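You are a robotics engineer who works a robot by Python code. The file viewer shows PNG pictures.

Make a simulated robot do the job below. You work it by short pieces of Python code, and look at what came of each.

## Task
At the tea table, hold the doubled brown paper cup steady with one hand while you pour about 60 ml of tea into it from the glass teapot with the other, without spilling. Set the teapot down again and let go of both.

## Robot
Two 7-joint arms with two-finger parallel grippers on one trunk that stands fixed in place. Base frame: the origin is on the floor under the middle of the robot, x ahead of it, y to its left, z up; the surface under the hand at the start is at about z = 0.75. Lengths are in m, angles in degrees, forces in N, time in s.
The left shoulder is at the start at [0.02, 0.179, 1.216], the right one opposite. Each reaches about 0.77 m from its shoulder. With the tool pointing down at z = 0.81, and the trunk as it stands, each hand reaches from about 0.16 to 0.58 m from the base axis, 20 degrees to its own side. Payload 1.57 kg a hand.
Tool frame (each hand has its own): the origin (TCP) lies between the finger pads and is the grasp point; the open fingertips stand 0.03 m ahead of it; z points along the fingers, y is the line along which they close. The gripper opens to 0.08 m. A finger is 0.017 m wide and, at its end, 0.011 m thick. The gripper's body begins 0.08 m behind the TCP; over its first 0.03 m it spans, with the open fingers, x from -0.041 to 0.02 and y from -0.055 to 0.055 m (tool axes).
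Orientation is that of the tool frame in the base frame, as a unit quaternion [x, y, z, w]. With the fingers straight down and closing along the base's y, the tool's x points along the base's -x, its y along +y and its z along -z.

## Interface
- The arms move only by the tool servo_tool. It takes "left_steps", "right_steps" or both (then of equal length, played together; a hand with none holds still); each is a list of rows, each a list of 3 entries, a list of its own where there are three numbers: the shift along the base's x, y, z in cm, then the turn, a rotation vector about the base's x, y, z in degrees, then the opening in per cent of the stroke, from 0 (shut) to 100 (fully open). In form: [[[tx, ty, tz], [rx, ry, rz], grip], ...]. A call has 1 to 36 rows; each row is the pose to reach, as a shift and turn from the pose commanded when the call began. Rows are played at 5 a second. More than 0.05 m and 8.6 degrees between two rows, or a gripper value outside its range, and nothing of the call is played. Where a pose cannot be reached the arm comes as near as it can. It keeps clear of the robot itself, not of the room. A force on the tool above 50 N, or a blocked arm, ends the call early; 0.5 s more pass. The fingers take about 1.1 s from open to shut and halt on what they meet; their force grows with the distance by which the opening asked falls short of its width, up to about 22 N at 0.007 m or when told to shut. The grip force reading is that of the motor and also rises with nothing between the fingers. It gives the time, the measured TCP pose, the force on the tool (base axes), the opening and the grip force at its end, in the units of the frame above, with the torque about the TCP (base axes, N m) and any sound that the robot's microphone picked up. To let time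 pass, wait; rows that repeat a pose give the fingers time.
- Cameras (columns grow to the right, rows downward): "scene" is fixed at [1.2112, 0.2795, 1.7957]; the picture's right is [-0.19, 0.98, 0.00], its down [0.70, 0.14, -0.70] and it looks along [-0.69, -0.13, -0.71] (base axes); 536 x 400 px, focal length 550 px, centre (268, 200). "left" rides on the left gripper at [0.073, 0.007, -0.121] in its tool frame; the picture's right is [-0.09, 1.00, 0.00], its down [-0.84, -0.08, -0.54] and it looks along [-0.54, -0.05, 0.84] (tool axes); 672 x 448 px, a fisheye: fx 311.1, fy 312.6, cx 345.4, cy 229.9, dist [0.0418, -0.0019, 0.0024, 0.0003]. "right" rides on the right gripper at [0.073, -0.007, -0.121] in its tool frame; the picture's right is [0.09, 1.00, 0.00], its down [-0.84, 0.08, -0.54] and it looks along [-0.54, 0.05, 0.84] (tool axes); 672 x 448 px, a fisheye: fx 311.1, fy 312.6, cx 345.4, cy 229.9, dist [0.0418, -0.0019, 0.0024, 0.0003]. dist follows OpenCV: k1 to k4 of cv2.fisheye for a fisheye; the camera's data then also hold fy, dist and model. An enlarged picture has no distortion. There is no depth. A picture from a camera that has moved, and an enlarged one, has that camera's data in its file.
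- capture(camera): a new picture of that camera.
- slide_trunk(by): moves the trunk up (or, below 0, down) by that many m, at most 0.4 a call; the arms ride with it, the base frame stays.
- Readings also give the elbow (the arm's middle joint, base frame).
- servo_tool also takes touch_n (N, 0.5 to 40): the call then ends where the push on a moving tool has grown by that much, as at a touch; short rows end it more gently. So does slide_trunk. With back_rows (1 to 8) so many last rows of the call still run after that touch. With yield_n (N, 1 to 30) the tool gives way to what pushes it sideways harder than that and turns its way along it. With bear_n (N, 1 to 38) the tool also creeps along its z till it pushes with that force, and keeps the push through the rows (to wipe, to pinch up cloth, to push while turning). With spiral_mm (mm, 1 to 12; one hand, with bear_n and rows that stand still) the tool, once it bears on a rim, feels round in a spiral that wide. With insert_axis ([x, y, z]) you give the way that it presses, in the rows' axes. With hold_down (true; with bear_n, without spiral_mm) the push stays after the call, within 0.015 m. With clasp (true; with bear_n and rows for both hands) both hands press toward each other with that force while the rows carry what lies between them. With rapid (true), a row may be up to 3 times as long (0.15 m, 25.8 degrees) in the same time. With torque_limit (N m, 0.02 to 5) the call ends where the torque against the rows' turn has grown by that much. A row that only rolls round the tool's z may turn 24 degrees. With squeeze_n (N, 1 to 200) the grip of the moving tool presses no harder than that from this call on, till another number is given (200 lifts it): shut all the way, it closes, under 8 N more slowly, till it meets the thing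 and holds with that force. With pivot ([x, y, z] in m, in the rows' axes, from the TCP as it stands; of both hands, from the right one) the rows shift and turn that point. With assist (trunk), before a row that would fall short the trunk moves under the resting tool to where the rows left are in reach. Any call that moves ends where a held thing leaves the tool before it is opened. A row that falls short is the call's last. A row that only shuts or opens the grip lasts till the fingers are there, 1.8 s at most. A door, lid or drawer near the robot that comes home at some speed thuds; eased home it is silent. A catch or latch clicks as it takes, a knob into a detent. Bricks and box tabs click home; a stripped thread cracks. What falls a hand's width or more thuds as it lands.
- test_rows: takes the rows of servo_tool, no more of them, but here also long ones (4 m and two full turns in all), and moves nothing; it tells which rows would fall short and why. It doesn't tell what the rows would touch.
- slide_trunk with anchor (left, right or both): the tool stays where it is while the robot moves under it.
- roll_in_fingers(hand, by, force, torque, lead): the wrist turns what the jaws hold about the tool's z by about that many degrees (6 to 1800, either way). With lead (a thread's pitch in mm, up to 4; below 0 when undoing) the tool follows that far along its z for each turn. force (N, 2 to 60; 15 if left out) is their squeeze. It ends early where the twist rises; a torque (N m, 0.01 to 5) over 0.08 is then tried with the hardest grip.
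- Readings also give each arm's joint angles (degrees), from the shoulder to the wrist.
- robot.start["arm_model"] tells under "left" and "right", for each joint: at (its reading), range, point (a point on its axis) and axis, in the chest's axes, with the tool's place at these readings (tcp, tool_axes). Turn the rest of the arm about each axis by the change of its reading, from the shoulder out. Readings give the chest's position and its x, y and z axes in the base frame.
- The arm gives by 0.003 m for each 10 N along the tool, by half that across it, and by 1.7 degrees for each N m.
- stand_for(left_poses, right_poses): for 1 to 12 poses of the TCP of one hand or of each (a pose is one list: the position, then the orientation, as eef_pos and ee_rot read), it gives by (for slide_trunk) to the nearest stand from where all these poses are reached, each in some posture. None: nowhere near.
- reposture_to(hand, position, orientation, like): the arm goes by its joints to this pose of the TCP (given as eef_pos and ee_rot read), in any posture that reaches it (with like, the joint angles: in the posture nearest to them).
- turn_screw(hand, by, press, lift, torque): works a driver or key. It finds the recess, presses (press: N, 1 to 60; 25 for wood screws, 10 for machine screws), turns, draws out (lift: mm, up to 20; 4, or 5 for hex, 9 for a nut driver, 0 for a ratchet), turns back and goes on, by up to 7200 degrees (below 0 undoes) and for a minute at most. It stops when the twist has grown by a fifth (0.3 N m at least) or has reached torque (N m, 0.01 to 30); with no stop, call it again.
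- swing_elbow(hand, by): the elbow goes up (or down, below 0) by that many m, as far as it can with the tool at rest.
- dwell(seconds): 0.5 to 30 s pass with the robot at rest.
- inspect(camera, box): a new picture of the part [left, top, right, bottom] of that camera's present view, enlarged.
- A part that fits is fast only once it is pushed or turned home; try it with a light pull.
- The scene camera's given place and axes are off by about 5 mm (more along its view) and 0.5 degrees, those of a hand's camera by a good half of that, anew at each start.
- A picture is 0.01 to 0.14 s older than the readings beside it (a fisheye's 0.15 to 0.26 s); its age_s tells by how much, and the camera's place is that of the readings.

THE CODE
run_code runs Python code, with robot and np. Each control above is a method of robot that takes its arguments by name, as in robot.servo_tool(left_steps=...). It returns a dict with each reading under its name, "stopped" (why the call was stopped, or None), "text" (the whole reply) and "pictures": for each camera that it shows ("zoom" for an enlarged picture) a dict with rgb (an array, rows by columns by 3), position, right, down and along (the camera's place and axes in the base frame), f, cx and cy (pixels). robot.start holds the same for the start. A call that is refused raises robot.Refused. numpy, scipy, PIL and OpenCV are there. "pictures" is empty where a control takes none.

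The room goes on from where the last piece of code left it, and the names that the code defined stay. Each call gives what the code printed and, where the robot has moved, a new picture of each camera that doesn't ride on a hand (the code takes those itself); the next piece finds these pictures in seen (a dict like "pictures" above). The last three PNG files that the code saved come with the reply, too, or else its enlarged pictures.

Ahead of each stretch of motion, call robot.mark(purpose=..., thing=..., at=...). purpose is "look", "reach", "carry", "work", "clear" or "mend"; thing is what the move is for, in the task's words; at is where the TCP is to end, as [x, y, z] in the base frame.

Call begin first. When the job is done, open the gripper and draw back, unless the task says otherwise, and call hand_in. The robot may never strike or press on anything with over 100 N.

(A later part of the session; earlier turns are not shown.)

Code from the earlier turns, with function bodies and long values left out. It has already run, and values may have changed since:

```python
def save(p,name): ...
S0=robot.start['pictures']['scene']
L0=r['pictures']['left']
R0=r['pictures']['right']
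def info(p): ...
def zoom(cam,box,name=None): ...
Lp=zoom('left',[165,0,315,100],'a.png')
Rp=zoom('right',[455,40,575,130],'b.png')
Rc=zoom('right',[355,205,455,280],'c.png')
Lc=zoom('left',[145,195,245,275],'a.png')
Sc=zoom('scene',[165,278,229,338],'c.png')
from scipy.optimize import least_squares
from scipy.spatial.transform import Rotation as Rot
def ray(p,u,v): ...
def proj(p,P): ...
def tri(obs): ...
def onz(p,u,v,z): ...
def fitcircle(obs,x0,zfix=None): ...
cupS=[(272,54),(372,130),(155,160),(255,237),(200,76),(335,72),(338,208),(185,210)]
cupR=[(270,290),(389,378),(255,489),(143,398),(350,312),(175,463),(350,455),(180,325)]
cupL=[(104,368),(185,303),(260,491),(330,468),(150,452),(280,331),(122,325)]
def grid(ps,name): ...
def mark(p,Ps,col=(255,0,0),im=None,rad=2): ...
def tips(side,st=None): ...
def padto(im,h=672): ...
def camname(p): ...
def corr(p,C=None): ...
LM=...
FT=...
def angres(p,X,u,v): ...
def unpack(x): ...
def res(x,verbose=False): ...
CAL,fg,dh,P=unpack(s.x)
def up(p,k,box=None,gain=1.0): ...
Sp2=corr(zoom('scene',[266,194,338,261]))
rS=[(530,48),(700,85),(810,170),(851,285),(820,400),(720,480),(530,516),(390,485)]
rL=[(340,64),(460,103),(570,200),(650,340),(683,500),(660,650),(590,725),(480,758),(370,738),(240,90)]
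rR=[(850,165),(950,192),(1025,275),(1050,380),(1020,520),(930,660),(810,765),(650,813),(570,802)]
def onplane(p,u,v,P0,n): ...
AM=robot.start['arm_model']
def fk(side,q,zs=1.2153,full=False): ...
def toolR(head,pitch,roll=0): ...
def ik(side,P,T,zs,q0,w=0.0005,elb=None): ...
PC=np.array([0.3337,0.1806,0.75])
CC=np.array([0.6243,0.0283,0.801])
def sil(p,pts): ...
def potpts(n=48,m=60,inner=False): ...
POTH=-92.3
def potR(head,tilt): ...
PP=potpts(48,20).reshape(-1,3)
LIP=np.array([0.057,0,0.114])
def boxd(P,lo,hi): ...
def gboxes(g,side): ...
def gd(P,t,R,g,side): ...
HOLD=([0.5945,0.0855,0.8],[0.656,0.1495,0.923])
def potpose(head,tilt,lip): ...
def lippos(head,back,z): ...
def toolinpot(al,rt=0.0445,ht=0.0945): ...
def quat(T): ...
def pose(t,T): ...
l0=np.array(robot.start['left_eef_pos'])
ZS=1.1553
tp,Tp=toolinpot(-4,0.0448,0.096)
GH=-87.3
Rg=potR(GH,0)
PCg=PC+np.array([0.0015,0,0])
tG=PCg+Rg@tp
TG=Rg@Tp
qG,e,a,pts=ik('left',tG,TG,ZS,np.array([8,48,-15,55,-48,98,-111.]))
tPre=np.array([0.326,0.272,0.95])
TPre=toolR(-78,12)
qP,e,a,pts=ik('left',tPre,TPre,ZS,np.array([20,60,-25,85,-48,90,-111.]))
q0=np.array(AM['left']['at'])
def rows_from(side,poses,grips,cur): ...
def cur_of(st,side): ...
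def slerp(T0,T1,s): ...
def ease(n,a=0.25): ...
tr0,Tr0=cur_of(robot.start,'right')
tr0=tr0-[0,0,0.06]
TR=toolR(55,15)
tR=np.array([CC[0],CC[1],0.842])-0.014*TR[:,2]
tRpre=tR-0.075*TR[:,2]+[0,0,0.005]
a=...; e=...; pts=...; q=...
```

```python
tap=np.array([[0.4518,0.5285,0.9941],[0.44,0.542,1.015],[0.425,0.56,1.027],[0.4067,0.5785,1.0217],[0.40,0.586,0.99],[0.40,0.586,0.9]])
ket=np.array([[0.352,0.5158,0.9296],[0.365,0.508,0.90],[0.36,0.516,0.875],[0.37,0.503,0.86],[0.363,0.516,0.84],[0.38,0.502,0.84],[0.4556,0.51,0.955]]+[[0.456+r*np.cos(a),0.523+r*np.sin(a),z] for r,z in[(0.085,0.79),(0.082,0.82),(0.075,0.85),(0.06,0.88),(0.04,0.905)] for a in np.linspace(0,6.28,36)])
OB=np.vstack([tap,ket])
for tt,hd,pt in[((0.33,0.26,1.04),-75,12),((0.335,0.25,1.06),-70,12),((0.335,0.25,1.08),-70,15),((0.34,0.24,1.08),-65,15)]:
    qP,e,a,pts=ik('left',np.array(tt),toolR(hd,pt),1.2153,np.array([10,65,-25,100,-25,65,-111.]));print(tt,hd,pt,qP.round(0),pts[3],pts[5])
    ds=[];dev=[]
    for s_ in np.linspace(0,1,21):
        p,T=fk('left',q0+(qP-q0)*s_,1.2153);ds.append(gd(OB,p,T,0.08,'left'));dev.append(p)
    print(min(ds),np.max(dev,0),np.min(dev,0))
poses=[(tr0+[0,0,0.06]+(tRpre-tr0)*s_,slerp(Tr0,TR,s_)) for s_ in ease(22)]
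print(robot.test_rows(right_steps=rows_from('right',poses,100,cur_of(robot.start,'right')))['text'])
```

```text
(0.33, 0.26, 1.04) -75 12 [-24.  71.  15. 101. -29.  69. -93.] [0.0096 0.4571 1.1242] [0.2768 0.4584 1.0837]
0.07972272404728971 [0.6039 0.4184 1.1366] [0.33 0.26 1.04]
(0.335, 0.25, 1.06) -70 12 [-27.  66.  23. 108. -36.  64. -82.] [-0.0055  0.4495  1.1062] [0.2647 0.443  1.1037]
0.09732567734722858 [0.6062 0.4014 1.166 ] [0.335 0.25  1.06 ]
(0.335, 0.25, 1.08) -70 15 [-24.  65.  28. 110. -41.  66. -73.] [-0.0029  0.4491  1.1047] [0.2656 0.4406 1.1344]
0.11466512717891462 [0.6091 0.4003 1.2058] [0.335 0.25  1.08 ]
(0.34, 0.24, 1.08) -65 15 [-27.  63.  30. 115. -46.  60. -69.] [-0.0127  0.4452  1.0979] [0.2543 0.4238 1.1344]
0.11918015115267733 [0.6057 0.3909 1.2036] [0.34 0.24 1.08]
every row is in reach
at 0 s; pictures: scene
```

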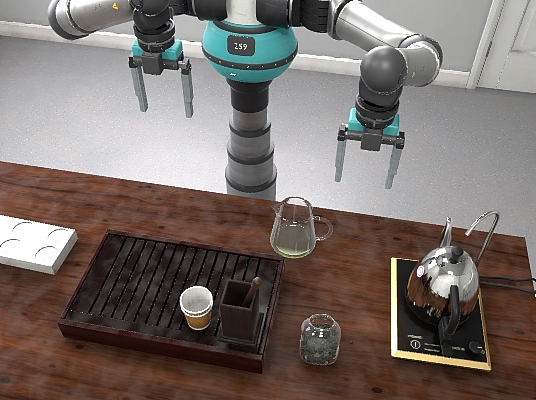

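```python
t1=np.array([0.33,0.26,1.05]);T1=toolR(-76,12)
qP,e,a,pts=ik('left',t1,T1,1.2153,np.array([10,65,-25,100,-25,65,-111.]),elb=1.13);print(qP.round(0),e,a,pts[3])
robot.mark(purpose='reach',thing='glass teapot',at=[float(v) for v in t1])
st=robot.reposture_to(hand='left',position=[float(v) for v in t1],orientation=quat(T1),like=[float(v) for v in qP]);print(st['text'])
if st['stopped'] is None:
    robot.mark(purpose='reach',thing='glass teapot',at=[0.33,0.26,0.99])
    st=robot.slide_trunk(by=float(ZS-st['chest position'][2]));print(st['text'])
```

```text
[-24.  72.  15. 101. -28.  70. -92.] 1.1463010254023423e-06 0.0003256745017231622 [0.0124 0.459  1.13  ]
clock: 5.1
left_eef_pos: [0.3293, 0.2597, 1.0496]
left_ee_rot: [0.612, -0.478, 0.498, 0.387]
left_force: [0.0, 0.1, 0.2]
left_wrist_torque: [0.01, 0.01, 0.0]
left_finger_gap: 0.08
left_grip_force: 0.0
left_joint angles: [-22.6, 70.5, 15.6, 100.7, -30.2, 70.3, -90.6]
left_elbow: [0.0111, 0.4553, 1.1233]
right_eef_pos: [0.3927, -0.0736, 1.1803]
right_ee_rot: [0.0, 1.0, 0.001, 0.0]
right_force: [0.3, 0.4, 0.2]
right_wrist_torque: [-0.02, -0.02, 0.0]
right_finger_gap: 0.0799
right_grip_force: 0.1
right_joint angles: [99.6, 27.7, -68.4, 93.5, 101.0, -115.2, 69.8]
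right_elbow: [0.2831, -0.2942, 1.2726]
trunk travel left (down, up): [-0.269, 0.301]
chest position: [-0.0006, 0.0002, 1.2153]
chest axes: [[1.0, 0.0, 0.0001], [0.0, 1.0, 0.0], [-0.0001, 0.0, 1.0]]
clock: 6.4
left_eef_pos: [0.3287, 0.2591, 0.9888]
left_ee_rot: [0.612, -0.477, 0.498, 0.388]
left_force: [-0.1, -0.5, 0.4]
left_wrist_torque: [-0.04, 0.01, -0.01]
left_finger_gap: 0.08
left_grip_force: 0.1
left_joint angles: [-22.5, 70.6, 15.6, 100.8, -30.1, 70.3, -90.4]
left_elbow: [0.0117, 0.4593, 1.0632]
right_eef_pos: [0.3933, -0.074, 1.1204]
right_ee_rot: [-0.001, 1.0, 0.001, 0.0]
right_force: [-0.9, -0.3, -0.5]
right_wrist_torque: [0.0, -0.01, 0.0]
right_finger_gap: 0.0799
right_grip_force: 0.1
right_joint angles: [99.8, 27.7, -68.5, 93.3, 101.2, -115.1, 69.8]
right_elbow: [0.2839, -0.292, 1.2137]
trunk travel left (down, up): [-0.209, 0.361]
chest position: [0.0003, -0.0005, 1.1557]
chest axes: [[1.0, 0.0, 0.0], [0.0, 1.0, 0.0], [0.0, 0.0, 1.0]]
at 6 s; pictures: scene
```

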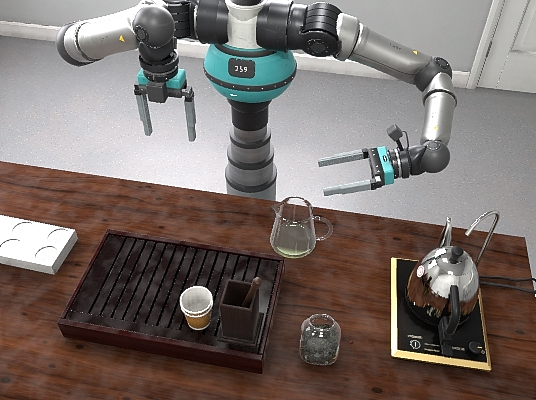

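```python
from scipy.interpolate import PchipInterpolator
PH=-11
def key_from_lip(head,tilt,lip):
    o,R=potpose(head,tilt,lip);return [*o,head,tilt]
K=np.array([[*PCg,GH,0],[PCg[0],PCg[1]-0.002,0.78,GH+1,0],[0.35,0.168,0.835,-80,0],[0.41,0.128,0.858,-62,6],[0.462,0.092,0.868,-42,22],[0.484,0.066,0.882,-22,39],key_from_lip(PH,52,lippos(PH,0.018,0.909))])
print(K)
def path(K,n,a=0.2,e=None):
    d=np.linalg.norm(np.diff(K*[1,1,1,0.003,0.003],axis=0),axis=1);u=np.r_[0,np.cumsum(d)];u/=u[-1]
    return PchipInterpolator(u,K)(ease(n,a) if e is None else e)
def tool_of(k): R=potR(k[3],k[4]);return k[:3]+R@tp,R@Tp
TRAY=([0.42,-0.25,0.75],[0.68,0.18,0.808])
q=qG.copy()
ks=list(path(K,20))+[np.array(key_from_lip(PH,th,lippos(PH,0.014,0.897))) for th in(60,68,76,80,83,85)]
for k in ks:
    t,T=tool_of(k);q,e,a,pts=ik('left',t,T,ZS,q,0.002);Ps=PP@potR(k[3],k[4]).T+k[:3]
    print(k[3:].round(0),q.round(0),round(e,4),pts[5],boxd(Ps,*TRAY).min().round(3),boxd(Ps,*HOLD).min().round(3),gd(Ps,tR,TR,0.056,'right').round(3))
cl=cur_of(st,'left')
poses=[(cl[0]+(tG-cl[0])*s_,slerp(cl[1],TG,s_)) for s_ in(0.25,.5,.75,1)]+[tool_of(k) for k in ks]
print(robot.test_rows(left_steps=rows_from('left',poses,50,cl))['text'])
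Sl=corr(zoom('scene',[310,110,460,222],'a.png'))
```

```text
[[  0.3352   0.1806   0.75   -87.3      0.    ]
 [  0.3352   0.1786   0.78   -86.3      0.    ]
 [  0.35     0.168    0.835  -80.       0.    ]
 [  0.41     0.128    0.858  -62.       6.    ]
 [  0.462    0.092    0.868  -42.      22.    ]
 [  0.484    0.066    0.882  -22.      39.    ]
 [  0.484    0.0556   0.8837 -11.      52.    ]]
[-87.   0.] [  13.   43.  -14.   53.  -42.  105. -112.] 0.0 [0.3216 0.4644 0.8326] 0.03 0.209 0.235
[-87.   0.] [  11.   44.  -13.   57.  -41.  103. -110.] 0.0 [0.3203 0.4638 0.8427] 0.03 0.207 0.233
[-86.   0.] [   8.   46.  -10.   64.  -39.  100. -107.] 0.0 [0.3169 0.4623 0.8589] 0.03 0.206 0.23
[-85.   0.] [   4.   49.   -7.   72.  -36.   95. -103.] 0.0 [0.3112 0.4587 0.8831] 0.027 0.203 0.222
[-81.   0.] [  -1.   51.   -3.   80.  -34.   88. -100.] 0.0 [0.304  0.4517 0.9078] 0.032 0.194 0.211
[-78.   0.] [ -5.  51.  -0.  86. -34.  81. -98.] 0.0 [0.2964 0.441  0.9209] 0.035 0.183 0.199
[-73.   2.] [ -8.  51.   2.  94. -35.  72. -95.] 0.0 [0.2903 0.422  0.935 ] 0.039 0.166 0.178
[-67.   4.] [-10.  52.   3. 101. -38.  60. -91.] 0.0 [0.2855 0.397  0.9508] 0.043 0.146 0.155
[-62.   6.] [-11.  53.   1. 108. -42.  48. -87.] 0.0 [0.2812 0.3702 0.9666] 0.045 0.129 0.134
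[-57.   9.] [-10.  57.  -3. 115. -47.  35. -79.] 0.0 [0.2789 0.3421 0.9847] 0.045 0.113 0.115
[-52.  13.] [ -1.  65. -16. 121. -56.  19. -66.] 0.0 [0.2805 0.3102 1.0068] 0.044 0.097 0.091
[-46.  18.] [   3.   55.  -13.  125. -104.   29.  -20.] 0.0 [0.2847 0.2757 1.0303] 0.042 0.081 0.07
[-41.  23.] [   9.   45.  -13.  129. -125.   45.   -2.] 0.0 [0.2894 0.2399 1.0533] 0.041 0.066 0.055
[-35.  28.] [  18.   37.  -18.  130. -139.   60.    9.] 0.0 [0.2973 0.2026 1.077 ] 0.042 0.053 0.045
[-28.  33.] [  26.   30.  -23.  129. -149.   74.   17.] 0.0 [0.3095 0.1654 1.1006] 0.043 0.042 0.033
[-22.  39.] [  34.   24.  -28.  125. -155.   85.   23.] 0.0 [0.3249 0.1312 1.1218] 0.043 0.034 0.027
[-17.  44.] [  40.   19.  -31.  120. -158.   94.   27.] 0.0 [0.3423 0.1049 1.1381] 0.04 0.029 0.026
[-14.  48.] [  44.   16.  -32.  115. -159.   99.   29.] 0.0 [0.3586 0.0885 1.1489] 0.038 0.024 0.023
[-12.  51.] [  46.   14.  -33.  111. -159.  101.   30.] 0.0 [0.3697 0.0798 1.1547] 0.037 0.021 0.022
[-11.  52.] [  47.   13.  -33.  110. -159.  102.   30.] 0.0 [0.3735 0.077  1.1565] 0.036 0.02 0.021
[-11.  60.] [  53.   10.  -32.   98. -155.  106.   28.] 0.0 [0.4135 0.0693 1.1751] 0.037 0.015 0.019
[-11.  68.] [  61.    6.  -31.   85. -152.  109.   25.] 0.0 [0.4535 0.0615 1.2004] 0.051 0.015 0.023
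[-11.  76.] [  69.    2.  -31.   68. -150.  110.   21.] 0.0 [0.4964 0.0532 1.2197] 0.065 0.015 0.028
[-11.  80.] [  75.   -1.  -31.   56. -149.  109.   18.] 0.0 [0.5188 0.0488 1.227 ] 0.072 0.015 0.029
[-11.  83.] [  79.   -3.  -31.   46. -149.  108.   16.] 0.0 [0.5359 0.0455 1.2314] 0.078 0.015 0.028
[-11.  85.] [  83.   -6.  -31.   36. -149.  105.   13.] 0.0 [0.5474 0.0433 1.2339] 0.082 0.015 0.027
every row is in reach
at 6 s; pictures: scene, a.png
```

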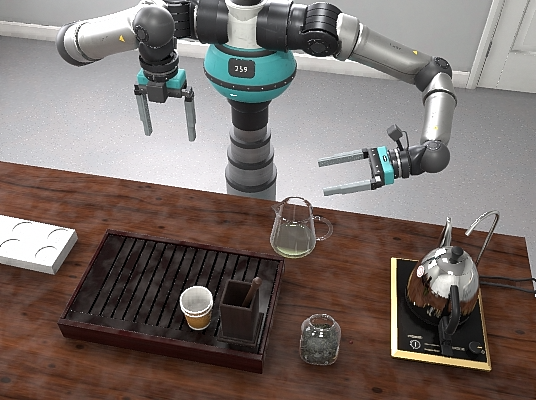

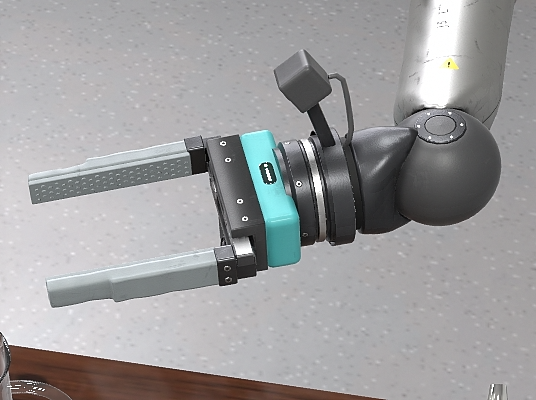

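```python
an=np.linspace(0,2*np.pi,48,endpoint=False)
def ring(c,r,z,an=an): return np.stack([c[0]+r*np.cos(an),c[1]+r*np.sin(an),np.full(len(an),z)],1)
CUP=np.vstack([ring(CC,r,z) for r,z in[(0.0236,0.803),(0.0255,0.82),(0.027,0.835),(0.028,0.845),(0.029,0.855),(0.032,0.8625),(0.032,0.878)]])
cl=cur_of(st,'left');cr=cur_of(st,'right')
tLpre=tG+np.array([-0.001,0.003,0.04]);TLpre=toolR(-85,-1)
n=26;E=ease(n)
PL=[(cl[0]+(tLpre-cl[0])*s_,slerp(cl[1],TLpre,s_)) for s_ in E]
PR=[(cr[0]+(tRpre-cr[0])*s_,slerp(cr[1],TR,s_)) for s_ in E]
POTW=PP@potR(POTH,0).T+PC
print(min(gd(OB,t,T,0.06,'left') for t,T in PL),min(gd(POTW,t,T,0.045,'left') for t,T in PL),min(gd(CUP,t,T,0.08,'right') for t,T in PR))
robot.mark(purpose='reach',thing='paper cup and glass teapot',at=[float(v) for v in tRpre])
st=robot.servo_tool(left_steps=rows_from('left',PL,list(100-45*E),cl),right_steps=rows_from('right',PR,100,cr));print(st['text'])
def cap(cam,box=None):
    p=zoom(cam,box) if box else robot.capture(camera=cam)['pictures'][cam]
    p['cam']=cam[0].upper();return corr(p)
L1=cap('left');R1=cap('right')
HP=np.array([[-r,0,h] for r,h in[(0.0415,0.0979),(0.0525,0.1017),(0.063,0.1019),(0.0737,0.0983),(0.0823,0.0895),(0.0876,0.0782),(0.0884,0.0655),(0.0845,0.0496),(0.0748,0.0369),(0.0645,0.0293),(0.0538,0.0259)]])
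L1z=cap('left',[230,100,460,330]);R1z=cap('right',[230,70,460,300])
grid([L1,R1],'a.png')
grid([mark(L1z,np.vstack([HP,potpts(48,2)[:,1],LIP])@potR(POTH,0).T+PC),mark(R1z,np.vstack([ring(CC,0.032,0.878),ring(CC,0.0236,0.802)]))],'b.png')
```

```text
0.013342156213760139 0.012284290942982138 0.0340494565548974
clock: 11.9
left_eef_pos: [0.3317, 0.2593, 0.885]
left_ee_rot: [0.518, -0.476, 0.524, 0.479]
left_force: [0.0, -0.3, 0.5]
left_wrist_torque: [0.02, 0.01, -0.01]
left_finger_gap: 0.0457
left_grip_force: 0.0
left_joint angles: [6.2, 51.6, -12.2, 68.9, -36.2, 94.5, -106.3]
left_elbow: [0.068, 0.4037, 0.9747]
right_eef_pos: [0.5755, -0.0429, 0.8692]
right_ee_rot: [0.703, 0.368, 0.539, -0.283]
right_force: [-0.4, -0.2, -0.7]
right_wrist_torque: [0.03, -0.01, -0.02]
right_finger_gap: 0.0799
right_grip_force: 0.0
right_joint angles: [46.7, 32.1, -59.7, 67.1, 132.7, -26.7, 96.9]
right_elbow: [0.2192, -0.3132, 0.9899]
left joints allow a turn about the tool's z of: [80.0, -300.0]
right joints allow a turn about the tool's z of: [90.0, -280.0]
trunk travel left (down, up): [-0.209, 0.361]
chest position: [0.0007, 0.0004, 1.1565]
chest axes: [[1.0, 0.0, 0.0], [0.0, 1.0, 0.0], [0.0, 0.0, 1.0]]
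at 12 s; pictures: scene, a.png, b.png
```

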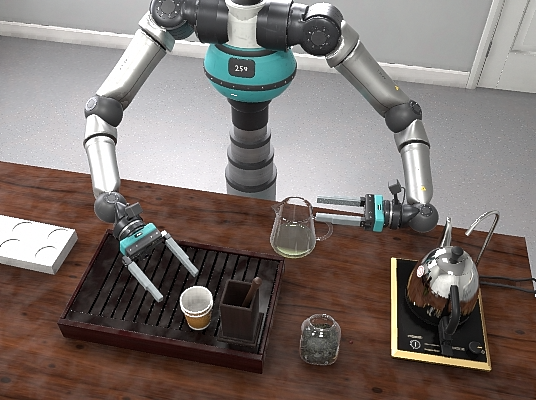

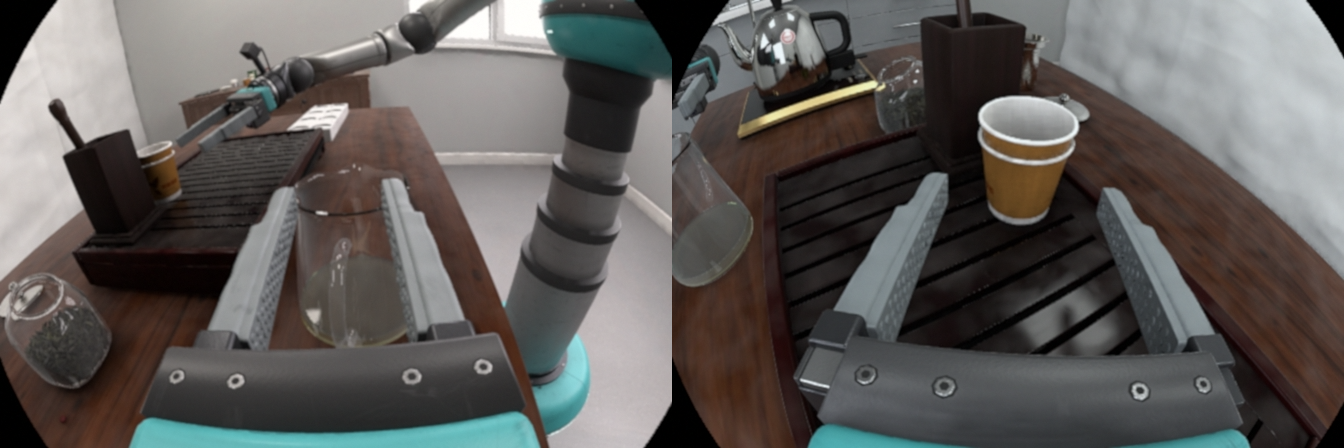

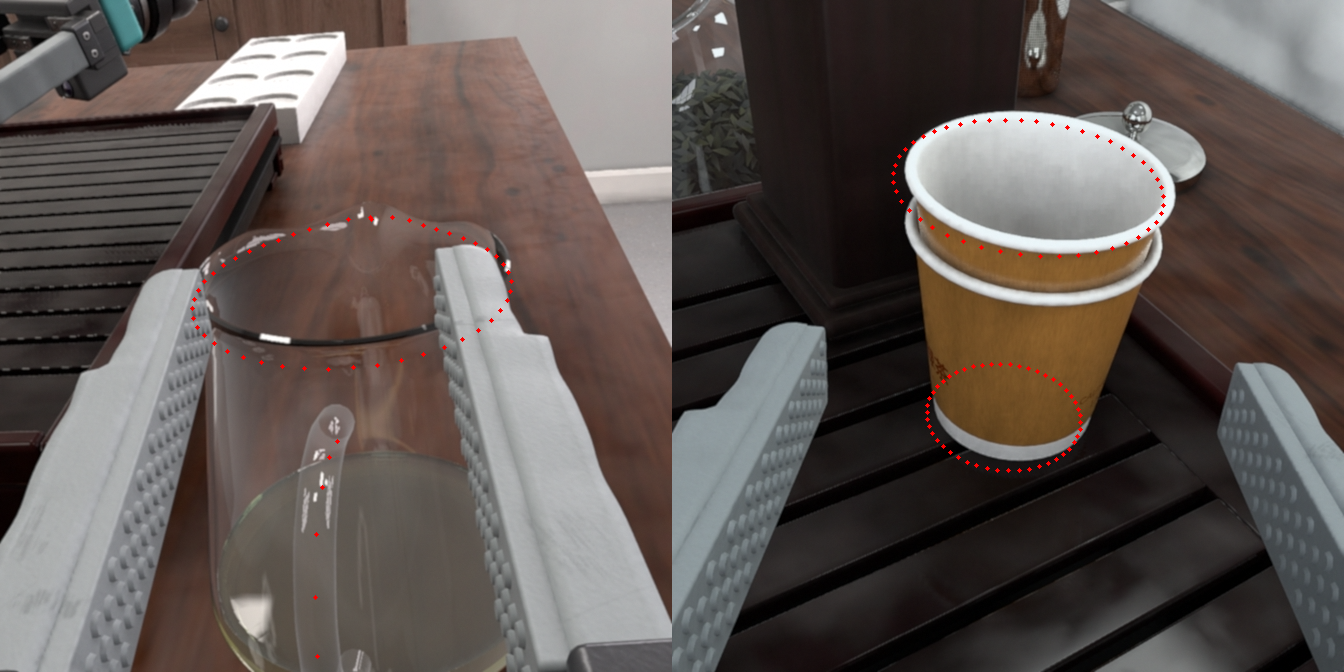

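```python
r=robot.capture(camera='left');print(r['text'],[k for k in r])
def raw(cam,box):
    p=zoom(cam,box);p['cam']=cam[0].upper();return p
st1=st
S1a=raw('scene',[285,185,375,252]);S1b=raw('scene',[140,262,230,335])
L1a=raw('left',[270,150,430,350]);R1a=raw('right',[280,85,430,235])
print(L1a['position'],R1a['position'],r['pictures']['left']['position'])
for side,p,cy in(('left',L1a,0.007),('right',R1a,-0.007)):
    t,T=cur_of(st,side);print(T.T@(p['position']-t), T.T@p['along'],T.T@p['right'])
for side,p in(('left',L0),('right',R0)):
    t,T=cur_of(robot.start,side);print(T.T@(p['position']-t), T.T@p['along'],T.T@p['right'])
save(up(S1a,2),'a.png');save(up(S1b,2),'b.png');grid([L1a,R1a],'c.png')
```

```text
taken ['stopped', 'text', 'taken', 'pictures']
[0.3152 0.3795 0.9588] [ 0.5142 -0.1195  0.9725] [0.3152 0.3795 0.9588]
[ 0.0749  0.0058 -0.1205] [-0.5415 -0.0487  0.8393] [-0.0916  0.9958 -0.0013]
[ 0.0744 -0.0069 -0.1213] [-0.539   0.0499  0.8409] [0.0923 0.9957 0.0001]
[ 0.0718  0.0059 -0.1229] [-0.5412 -0.0488  0.8395] [-0.09   0.996  0.   ]
[ 0.0718 -0.0082 -0.1221] [-0.5394  0.0488  0.8406] [0.0944 0.9956 0.0027]
at 12 s; pictures: a.png, b.png, c.png
```

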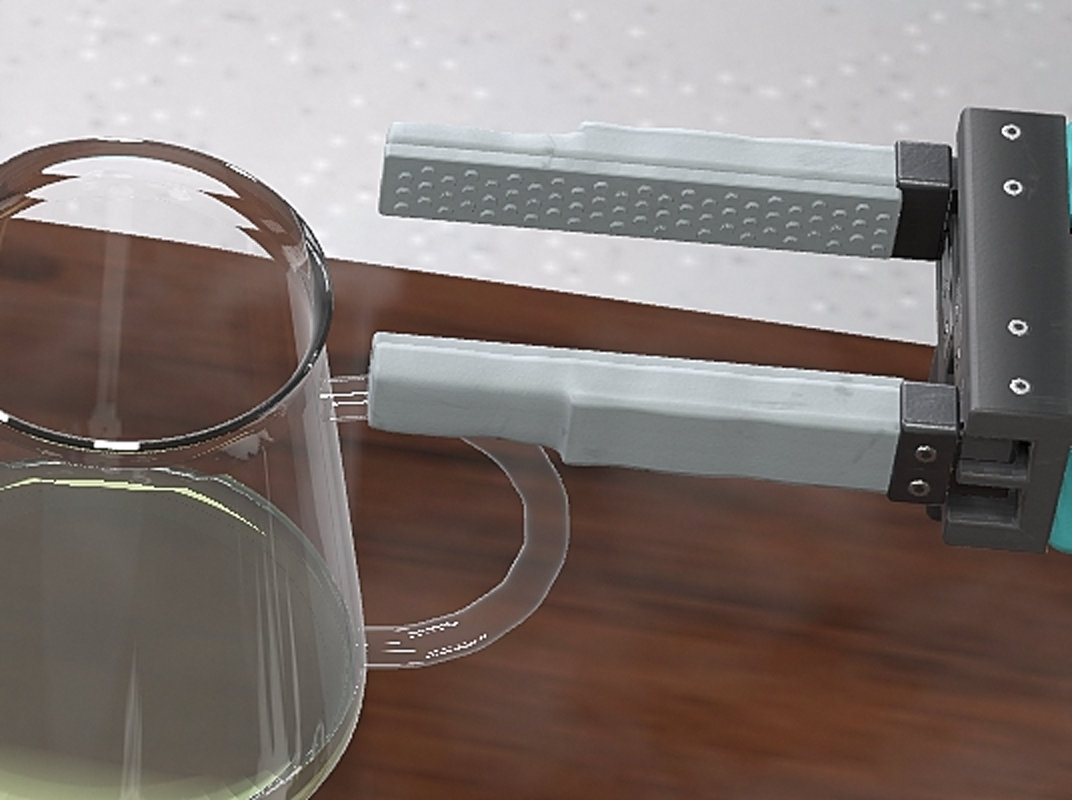

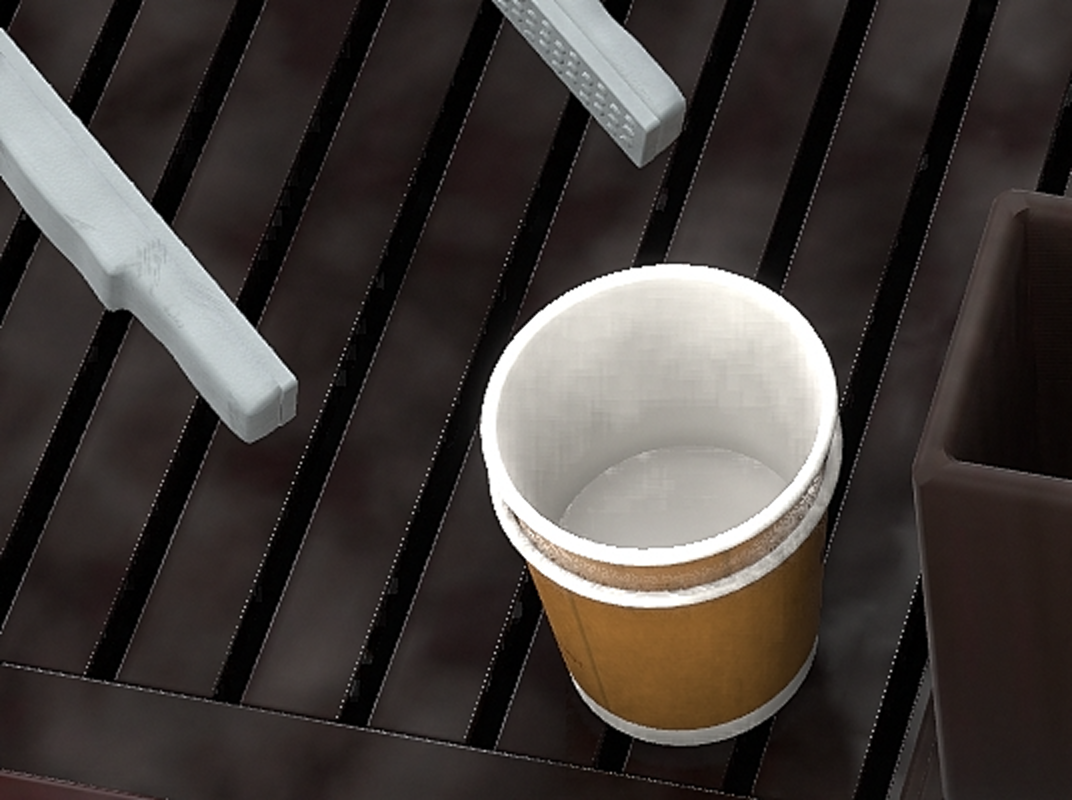

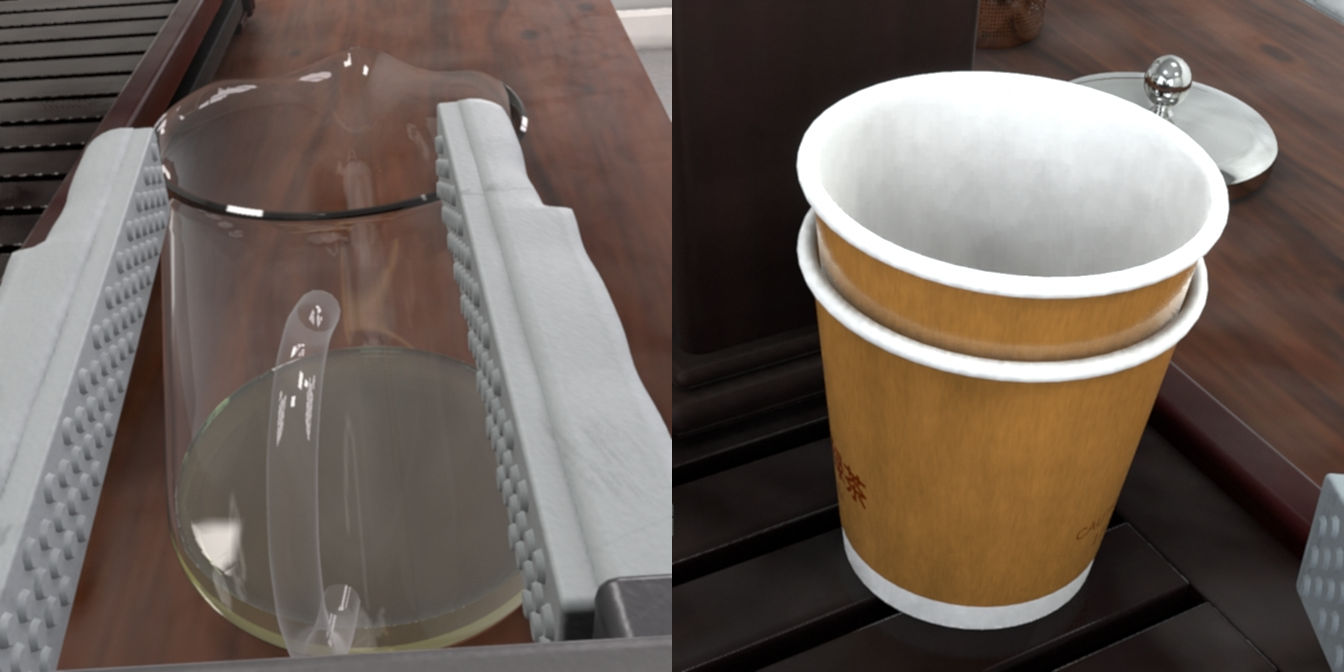

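```python
U1a,U1b=up(S1a,2),up(S1b,2)
rU=up({**Sp2,**{k:S0[k] for k in('position','right','down','along')}},3,[50,0,486,400]);rUL=up(Lp,2,[80,60,640,500]);rUR=up(Rp,2.5,[40,200,540,550])
rL1z={**L1z,**{k:L1a[k] for k in('position','right','down','along')}}
def stand(p):
    c=camname(p)
    if c=='S': return None
    return c+('0' if np.linalg.norm(p['position']-(L0 if c=='L' else R0)['position'])<0.01 else '1')
STD={'L0':(robot.start,'left',L0),'R0':(robot.start,'right',R0),'L1':(st1,'left',L1a),'R1':(st1,'right',R1a)}
NOM={'L':np.array([0.073,0.0067,-0.121]),'R':np.array([0.073,-0.0067,-0.121])}
def tcp_cam(k):
    s_,side,p=STD[k];t,T=cur_of(s_,side);return p['position']-T@NOM[k[0]],T,t
LM2=[list(o) for o in LM]
LM2[4].append((rL1z,297,108));LM2[6].append((rL1z,301,142))
LM2.append([(rU,835,437),(rUL,703,435),(rUR,900,537),(L1a,319,311)])
LM2.append([(rU,890,812),(rUL,882,472),(rUR,708,505),(L1a,341,600)])
FT2=[(p,s_[0].upper()+'0',0.04,a,b,u,v) for p,s_,a,b,u,v in FT]+[(U1a,'L1',0.02285,1,1,384,154),(U1a,'L1',0.02285,-1,1,379,214),(U1a,'L1',0.02285,1,-1,374,332),
 (U1b,'R1',0.04,1,-1,644,128),(U1b,'R1',0.04,-1,-1,641,168),(U1b,'R1',0.04,1,1,298,381),(U1b,'R1',0.04,-1,1,296,418)]
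CIR=[[(Sc,cupS),(Rc,cupR),(Lc,cupL),(U1b,[(675,263),(838,400),(481,425),(560,297),(780,295)]),(R1a,[(125,165),(160,110),(300,71),(430,94),(520,146),(556,205),(520,258),(370,297),(230,268),(150,215)])],
 [(Sc,[(275,347),(320,337),(230,333),(350,308)]),(Rc,[(235,171),(185,186),(290,189),(155,225)]),(Lc,[(330,195),(380,212),(410,240),(295,201)]),(R1a,[(312,630),(240,616),(190,580),(375,615),(412,583)])],
 [(Sc,[(255,263),(310,251),(200,247),(355,212),(375,160)]),(Rc,[(265,261),(200,276),(335,279),(150,325)]),(Lc,[(215,275),(290,293),(165,287),(335,330)]),(R1a,[(126,250),(150,305),(240,360),(365,382),(470,360),(535,290)])],
 [(rU,rS),(rUL,rL),(rUR,rR),(L1a,[(305,221),(230,216),(400,211),(180,199),(528,120)])]]
minor=[0.0014,0,0.0014,0.0011]
a720=np.linspace(0,2*np.pi,1440,endpoint=False)
def circres(p,u,v,c,slope,m):
    o,d=ray(p,u,v)
    Q=ring(c,c[3],c[2],a720);Q[:,2]+=slope*(Q[:,1]-c[1])
    D=np.linalg.norm(np.cross(Q-o,d),axis=1);i=D.argmin()
    tg=Q[(i+1)%1440]-Q[i-1];n=np.cross(tg,d);n/=np.linalg.norm(n)
    if n@(Q[i]-c[:3])<0:n=-n
    return (o-Q[i])@n-m
def un2(x): return {'S':x[0:6],'L':x[6:12],'R':x[12:18]},x[18:21],dict(zip(['L0','R0','L1','R1'],x[21:33].reshape(4,3))),x[33:49].reshape(4,4),x[49],x[50:].reshape(-1,3)
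def res2(x):
    C,fg,dh,cs,slope,P=un2(x);r=[];cache={}
    def cc(p):
        if id(p) not in cache:
            q=corr(p,C);k=stand(p)
            if k:q['position']=q['position']+dh[k]
            cache[id(p)]=q
        return cache[id(p)]
    for i,(X,ob) in enumerate(zip(P,LM2)):
        for p,u,v in ob: r+=list(angres(cc(p),X,u,v)/((0.0005 if camname(p)=='S' else 0.0015)*(2 if i>=9 else 1)))
    for p,k,hg,a,b,u,v in FT2:
        t,T,_=tcp_cam(k);X=t+dh[k]+T@[a*fg[0],b*(hg+fg[1]),fg[2]]
        r+=list(angres(cc(p),X,u,v)/(0.0004 if camname(p)=='S' else 0.002))
    for j,obs in enumerate(CIR):
        for p,pts in obs:
            for u,v in pts: r.append(circres(cc(p),u,v,cs[j],slope if j==3 else 0,minor[j])/0.0006)
    r+=list(C['S']/[.005,.005,.01,.009,.009,.009])+list(C['L']/[.003,.003,.005,.005,.005,.005])+list(C['R']/[.003,.003,.005,.005,.005,.005])
    r+=list((fg-[0.0085,0.0,0.03])/0.001)
    for k in dh: t,T,tr_=tcp_cam(k);r+=list(dh[k]/0.001)+list((t+dh[k]-tr_)/0.001)
    return np.array(r)
x0=np.concatenate([CAL['S'],CAL['L'],CAL['R'],[0.0085,0,0.03],np.zeros(12),[.6243,.0283,.878,.031,.6243,.0283,.802,.0236,.6243,.0283,.864,.031,.334,.181,.868,.041,0]]+[tri(o)[0] for o in LM2])
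s2=least_squares(res2,x0,x_scale=0.001,max_nfev=12)
CAL2,fg,dh,cs,slope,P2=un2(s2.x);print(s2.cost,len(s2.fun));print(CAL2,fg);print(dh);print(cs,slope);print(P2)
for k in dh: t,T,tr_=tcp_cam(k);print(k,t+dh[k]-tr_)
print('cmd-read',tLpre-st1['left_eef_pos'],tRpre-st1['right_eef_pos'])
```

```text
33.6423221331946 334
{'S': array([-0.0015,  0.0009,  0.0019,  0.0031,  0.0073, -0.0043]), 'L': array([ 0.0033, -0.0026, -0.0028,  0.0011,  0.0001, -0.0006]), 'R': array([-0.0029, -0.0008,  0.0034,  0.0045, -0.0054,  0.0014])} [0.0084 0.0009 0.0295]
{'L0': array([-0.0008,  0.0007, -0.001 ]), 'R0': array([-0.0004,  0.0006, -0.0005]), 'L1': array([-0.0003,  0.0001, -0.0015]), 'R1': array([-0.0001, -0.0001, -0.0002])}
[[0.6249 0.0277 0.8783 0.0305]
 [0.625  0.0276 0.804  0.0237]
 [0.6248 0.0274 0.8649 0.0307]
 [0.3341 0.1806 0.8695 0.0406]] 0.00935861936185855
[[ 0.5769  0.4747  0.7759]
 [ 0.3544  0.4311  0.773 ]
 [ 0.5966  0.439   0.7741]
 [ 0.468   0.4644  0.88  ]
 [ 0.4261 -0.3457  0.7826]
 [ 0.5415 -0.3498  0.7827]
 [ 0.4262 -0.345   0.7524]
 [ 0.5406 -0.3502  0.7513]
 [ 0.5384 -0.3075  0.7504]
 [ 0.3317  0.1237  0.8656]
 [ 0.5967  0.0862  0.9224]
 [ 0.3356  0.221   0.8485]
 [ 0.3362  0.2336  0.7774]]
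L0 [ 0.0004 -0.0002  0.0009]
R0 [ 0.0008 -0.0008  0.0006]
L1 [ 0.0006 -0.0003  0.0004]
R1 [-0.0002  0.0001  0.0013]
cmd-read [-0.001  -0.0011 -0.0011] [-0.0005  0.0008  0.0008]
at 12 s; pictures: none, as the robot has not moved
```

```python
CAL=CAL2
PC=np.array([0.3341,0.1806,0.7512]);CC=np.array([0.6249,0.0276,0.803])
PCg=PC+[0.0015,0,0];tG=PCg+Rg@tp
tR=np.array([CC[0],CC[1],0.843])-0.014*TR[:,2]
CMD={'left':(tLpre+[0.0013,0.0009,0.0012],TLpre),'right':(np.array([0.5753,-0.0428,0.8703]),TR)}
def go(left=None,right=None,gl=0,gr=0,show=True,**kw):
    global st
    a={}
    if left: a['left_steps']=rows_from('left',left,gl,CMD['left'])
    if right: a['right_steps']=rows_from('right',right,gr,CMD['right'])
    st=robot.servo_tool(**a,**kw)
    for s_,P_ in(('left',left),('right',right)):
        if P_: CMD[s_]=P_[-1] if st['stopped'] is None else cur_of(st,s_)
    if show: print(st['text'])
    return st['stopped']
def seg(side,t,T,n,a=0.3):
    t0,T0=CMD[side];return [(t0+(t-t0)*s_,slerp(T0,T,s_)) for s_ in ease(n,a)]
robot.mark(purpose='reach',thing='paper cup and glass teapot',at=[float(v) for v in tR])
E=ease(10,0.3)
s_=go(seg('left',tG,TG,10),seg('right',tR,TR,10),list(55-15*E),list(100-8*E**3))
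print(tG,tR)
L2=cap('left',[230,100,460,330]);R2=cap('right',[220,80,470,330])
grid([L2,R2],'a.png');zoom('scene',[265,180,385,270],'b.png')
```

```text
clock: 14.3
left_eef_pos: [0.3319, 0.2546, 0.8446]
left_ee_rot: [0.492, -0.474, 0.527, 0.505]
left_force: [0.0, 0.3, 0.2]
left_wrist_torque: [-0.03, -0.04, 0.01]
left_finger_gap: 0.033
left_grip_force: 0.1
left_joint angles: [14.5, 44.1, -17.6, 51.9, -40.6, 104.3, -113.6]
left_elbow: [0.0986, 0.3773, 0.954]
right_eef_pos: [0.6175, 0.0175, 0.8468]
right_ee_rot: [0.704, 0.365, 0.541, -0.281]
right_force: [0.0, -0.5, 0.7]
right_wrist_torque: [0.03, -0.01, -0.02]
right_finger_gap: 0.0739
right_grip_force: 0.0
right_joint angles: [50.8, 13.0, -54.9, 40.7, 132.7, -32.7, 86.2]
right_elbow: [0.2523, -0.222, 0.9869]
left joints allow a turn about the tool's z of: [60.0, -310.0]
right joints allow a turn about the tool's z of: [90.0, -260.0]
trunk travel left (down, up): [-0.209, 0.361]
chest position: [0.0008, 0.0004, 1.1565]
chest axes: [[1.0, 0.0, -0.0001], [0.0, 1.0, 0.0], [0.0001, 0.0, 1.0]]
[0.3321 0.2552 0.8451] [0.6171 0.0165 0.8466]
at 14 s; pictures: scene, a.png, b.png
```

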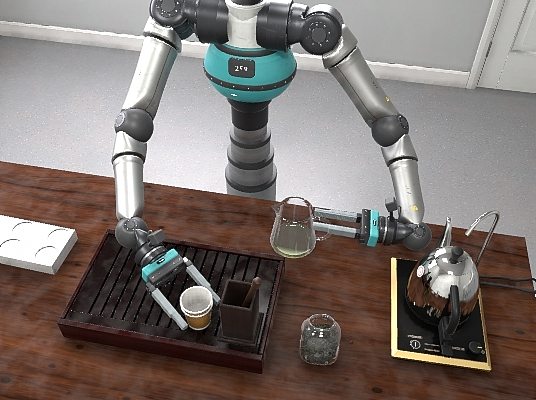

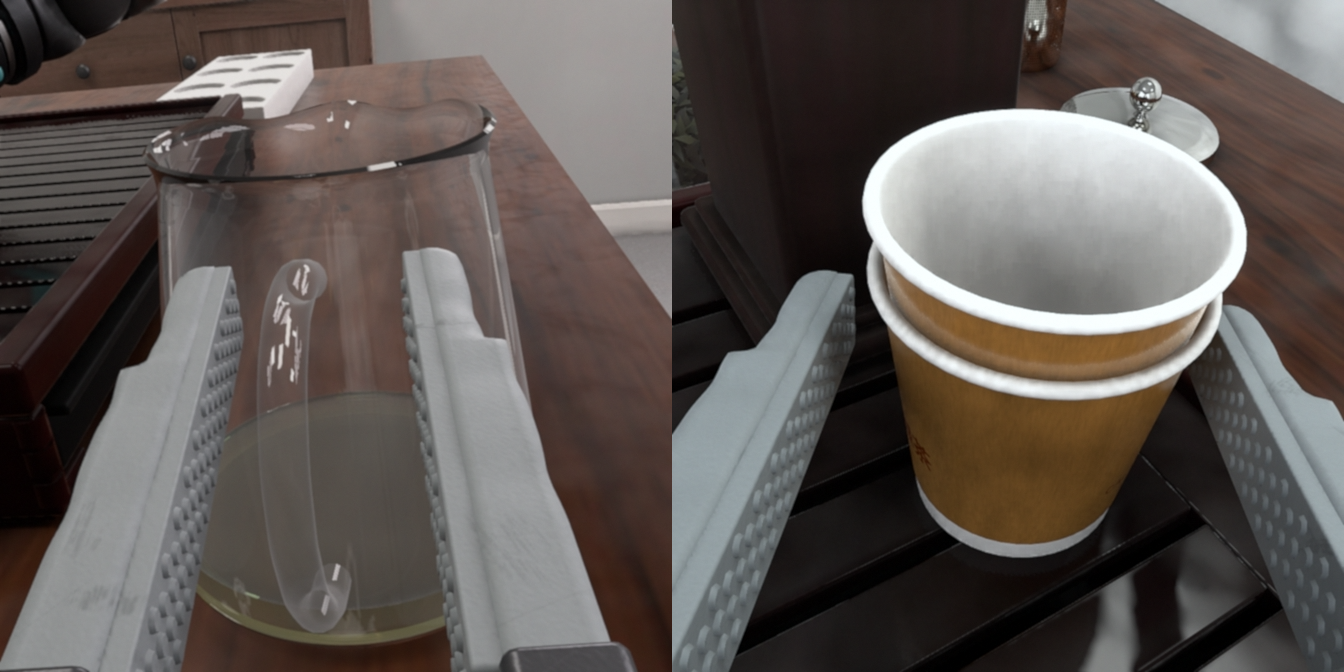

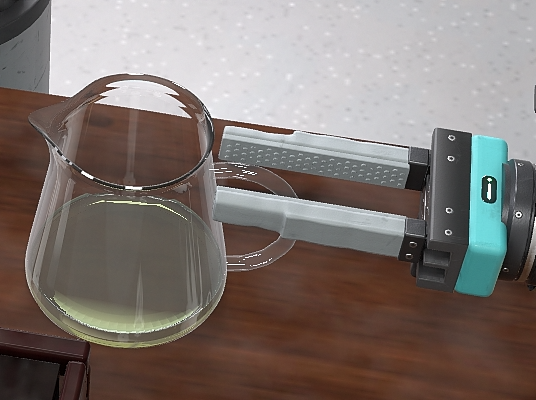

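```python
robot.mark(purpose='reach',thing='paper cup',at=[float(v) for v in tR])
go(right=[CMD['right']],gr=0,squeeze_n=4)
robot.mark(purpose='reach',thing='glass teapot',at=[float(v) for v in tG])
go(left=[CMD['left']]*4,gl=[26,18,11,0])
L3=cap('left',[230,100,460,330]);R3=cap('right',[220,80,470,330])
grid([L3,R3],'a.png');S3=cap('scene',[265,180,385,270]);save(up(S3,2),'b.png')
```

```text
clock: 16.1
left_eef_pos: [0.3316, 0.2548, 0.8447]
left_ee_rot: [0.493, -0.474, 0.527, 0.505]
left_force: [-0.5, 0.4, 0.2]
left_mean force: [0.05, -0.11, -0.14]
left_wrist_torque: [0.01, 0.0, -0.01]
left_finger_gap: 0.033
left_grip_force: 0.0
left_joint angles: [14.5, 44.1, -17.6, 52.0, -40.5, 104.3, -113.5]
left_elbow: [0.0986, 0.3773, 0.954]
right_eef_pos: [0.6174, 0.0177, 0.8473]
right_ee_rot: [0.703, 0.365, 0.541, -0.281]
right_force: [0.6, 0.1, 0.6]
right_mean force: [0.09, -0.14, 0.2]
right_wrist_torque: [-0.02, -0.03, 0.01]
right_finger_gap: 0.0559
right_grip_force: 4.5
right_joint angles: [50.8, 13.1, -54.9, 40.9, 132.7, -32.7, 86.3]
right_elbow: [0.2511, -0.2246, 0.9882]
right joints allow a turn about the tool's z of: [90.0, -260.0]
trunk travel left (down, up): [-0.209, 0.361]
chest position: [0.0007, 0.0004, 1.1565]
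chest axes: [[1.0, 0.0, 0.0], [0.0, 1.0, 0.0], [0.0, 0.0, 1.0]]
clock: 22.5
left_eef_pos: [0.3315, 0.2546, 0.8448]
left_ee_rot: [0.492, -0.475, 0.526, 0.506]
left_force: [-0.7, -1.0, -0.2]
left_mean force: [-0.94, -0.46, 0.05]
left_wrist_torque: [0.07, 0.0, -0.1]
left_finger_gap: 0.0086
left_grip_force: 10.3
left_joint angles: [14.5, 44.1, -17.6, 52.0, -40.6, 104.4, -113.5]
left_elbow: [0.0986, 0.3773, 0.954]
right_eef_pos: [0.6173, 0.0177, 0.8473]
right_ee_rot: [0.703, 0.367, 0.54, -0.282]
right_force: [0.0, 0.4, -0.5]
right_mean force: [0.04, 0.01, 0.35]
right_wrist_torque: [0.05, -0.02, -0.01]
right_finger_gap: 0.0554
right_grip_force: 4.0
right_joint angles: [50.8, 13.1, -54.9, 40.9, 132.7, -32.7, 86.3]
right_elbow: [0.2545, -0.222, 0.988]
left joints allow a turn about the tool's z of: [60.0, -310.0]
trunk travel left (down, up): [-0.209, 0.361]
chest position: [0.0006, 0.0003, 1.1565]
chest axes: [[1.0, 0.0, 0.0001], [0.0, 1.0, 0.0001], [-0.0001, -0.0001, 1.0]]
at 23 s; pictures: scene, a.png, b.png
```

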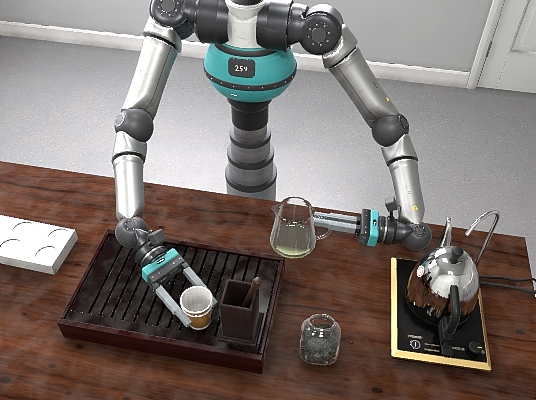

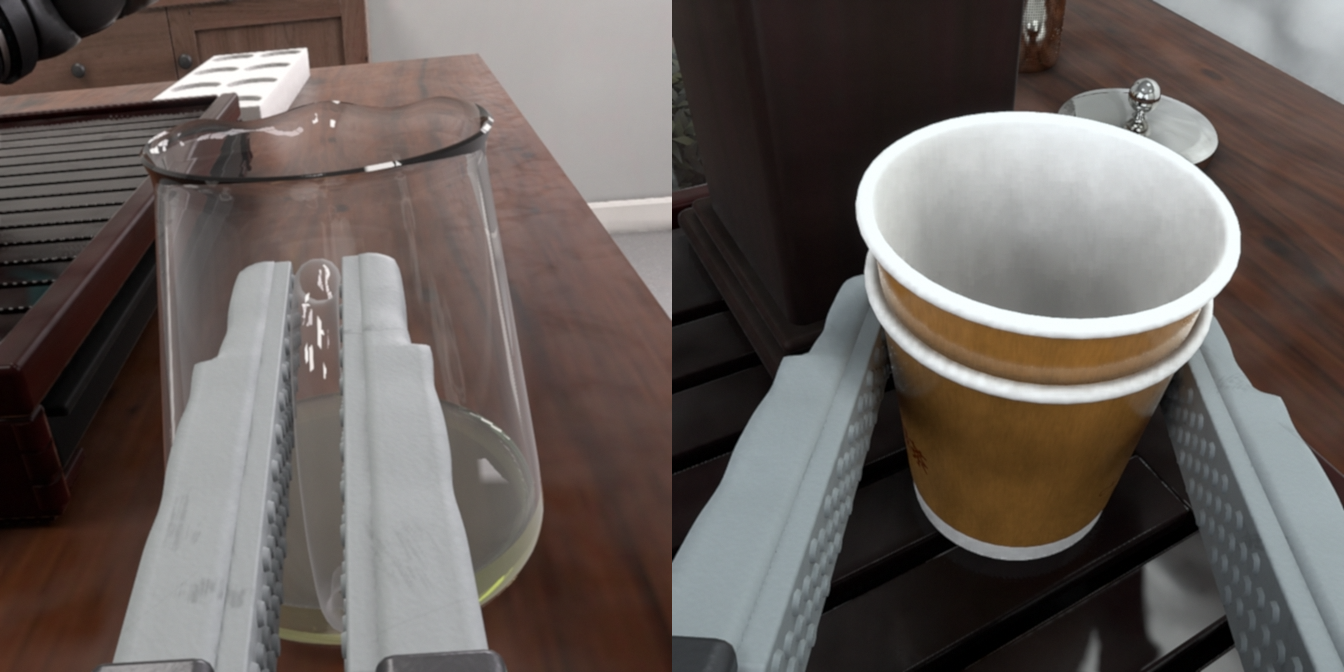

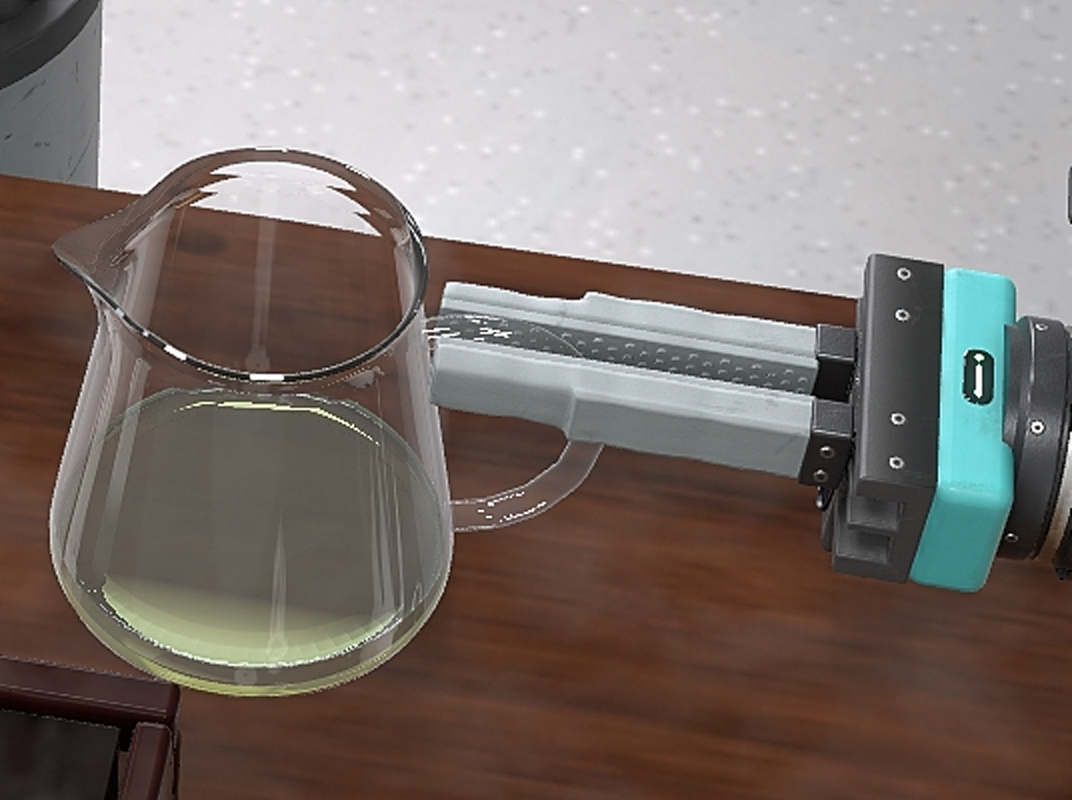

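```python
st=robot.dwell(seconds=0.5);print(st['left_grip_force'],st['left_finger_gap'])
if st['left_grip_force']>18:
    k1=np.array([PCg[0],PCg[1]-0.002,0.782,GH+1,0]);t,T=tool_of(k1)
    robot.mark(purpose='carry',thing='glass teapot',at=[float(v) for v in t])
    go(left=seg('left',t,T,5),gl=0)
    L4=cap('left',[230,100,460,330]);grid([L3,L4],'a.png');S4=cap('scene',[265,180,385,270]);save(up(S4,2),'b.png')
```

```text
10.1 0.0086
at 23 s; pictures: scene
```

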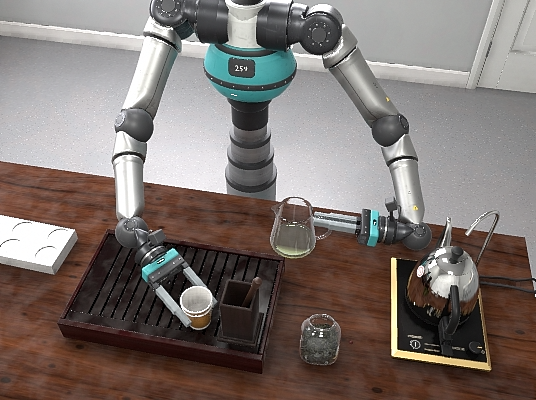

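```python
go(left=[CMD['left']],gl=0,show=False);print(st['clock'],st['left_grip_force'],st['left_finger_gap'],st['right_grip_force'],st['right_finger_gap'],st['left_wrist_torque'],st.get('left_mean force'))
```

```text
23.3 10.4 0.0086 3.7 0.0554 [0.06, 0.02, -0.06] [-0.86, -0.72, -0.34]
at 23 s; pictures: scene
```

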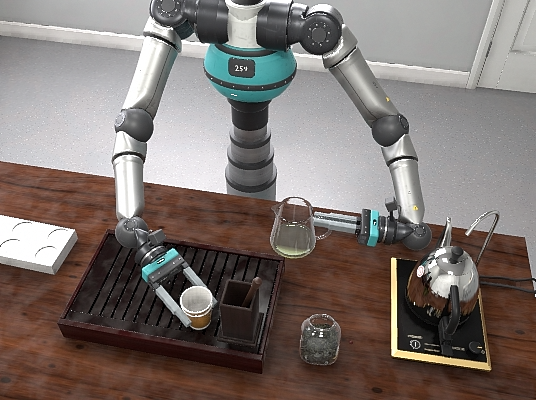

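```python
def gs(): print(st['clock'],'L',st['left_grip_force'],st['left_finger_gap'],'R',st['right_grip_force'],st['right_finger_gap'],st['left_wrist_torque'],st.get('left_mean force'))
go(left=[CMD['left']],gl=0,show=False,squeeze_n=7);gs()
if st['right_grip_force']<5:
    go(left=[CMD['left']],gl=0,show=False,squeeze_n=200);gs()
```

```text
23.6 L 10.6 0.0086 R 3.7 0.0554 [0.06, -0.02, -0.06] [-0.65, -0.73, 0.15]
23.9 L 10.4 0.0086 R 4.0 0.0554 [0.0, 0.0, -0.05] [-1.02, -0.58, -0.39]
at 24 s; pictures: scene
```

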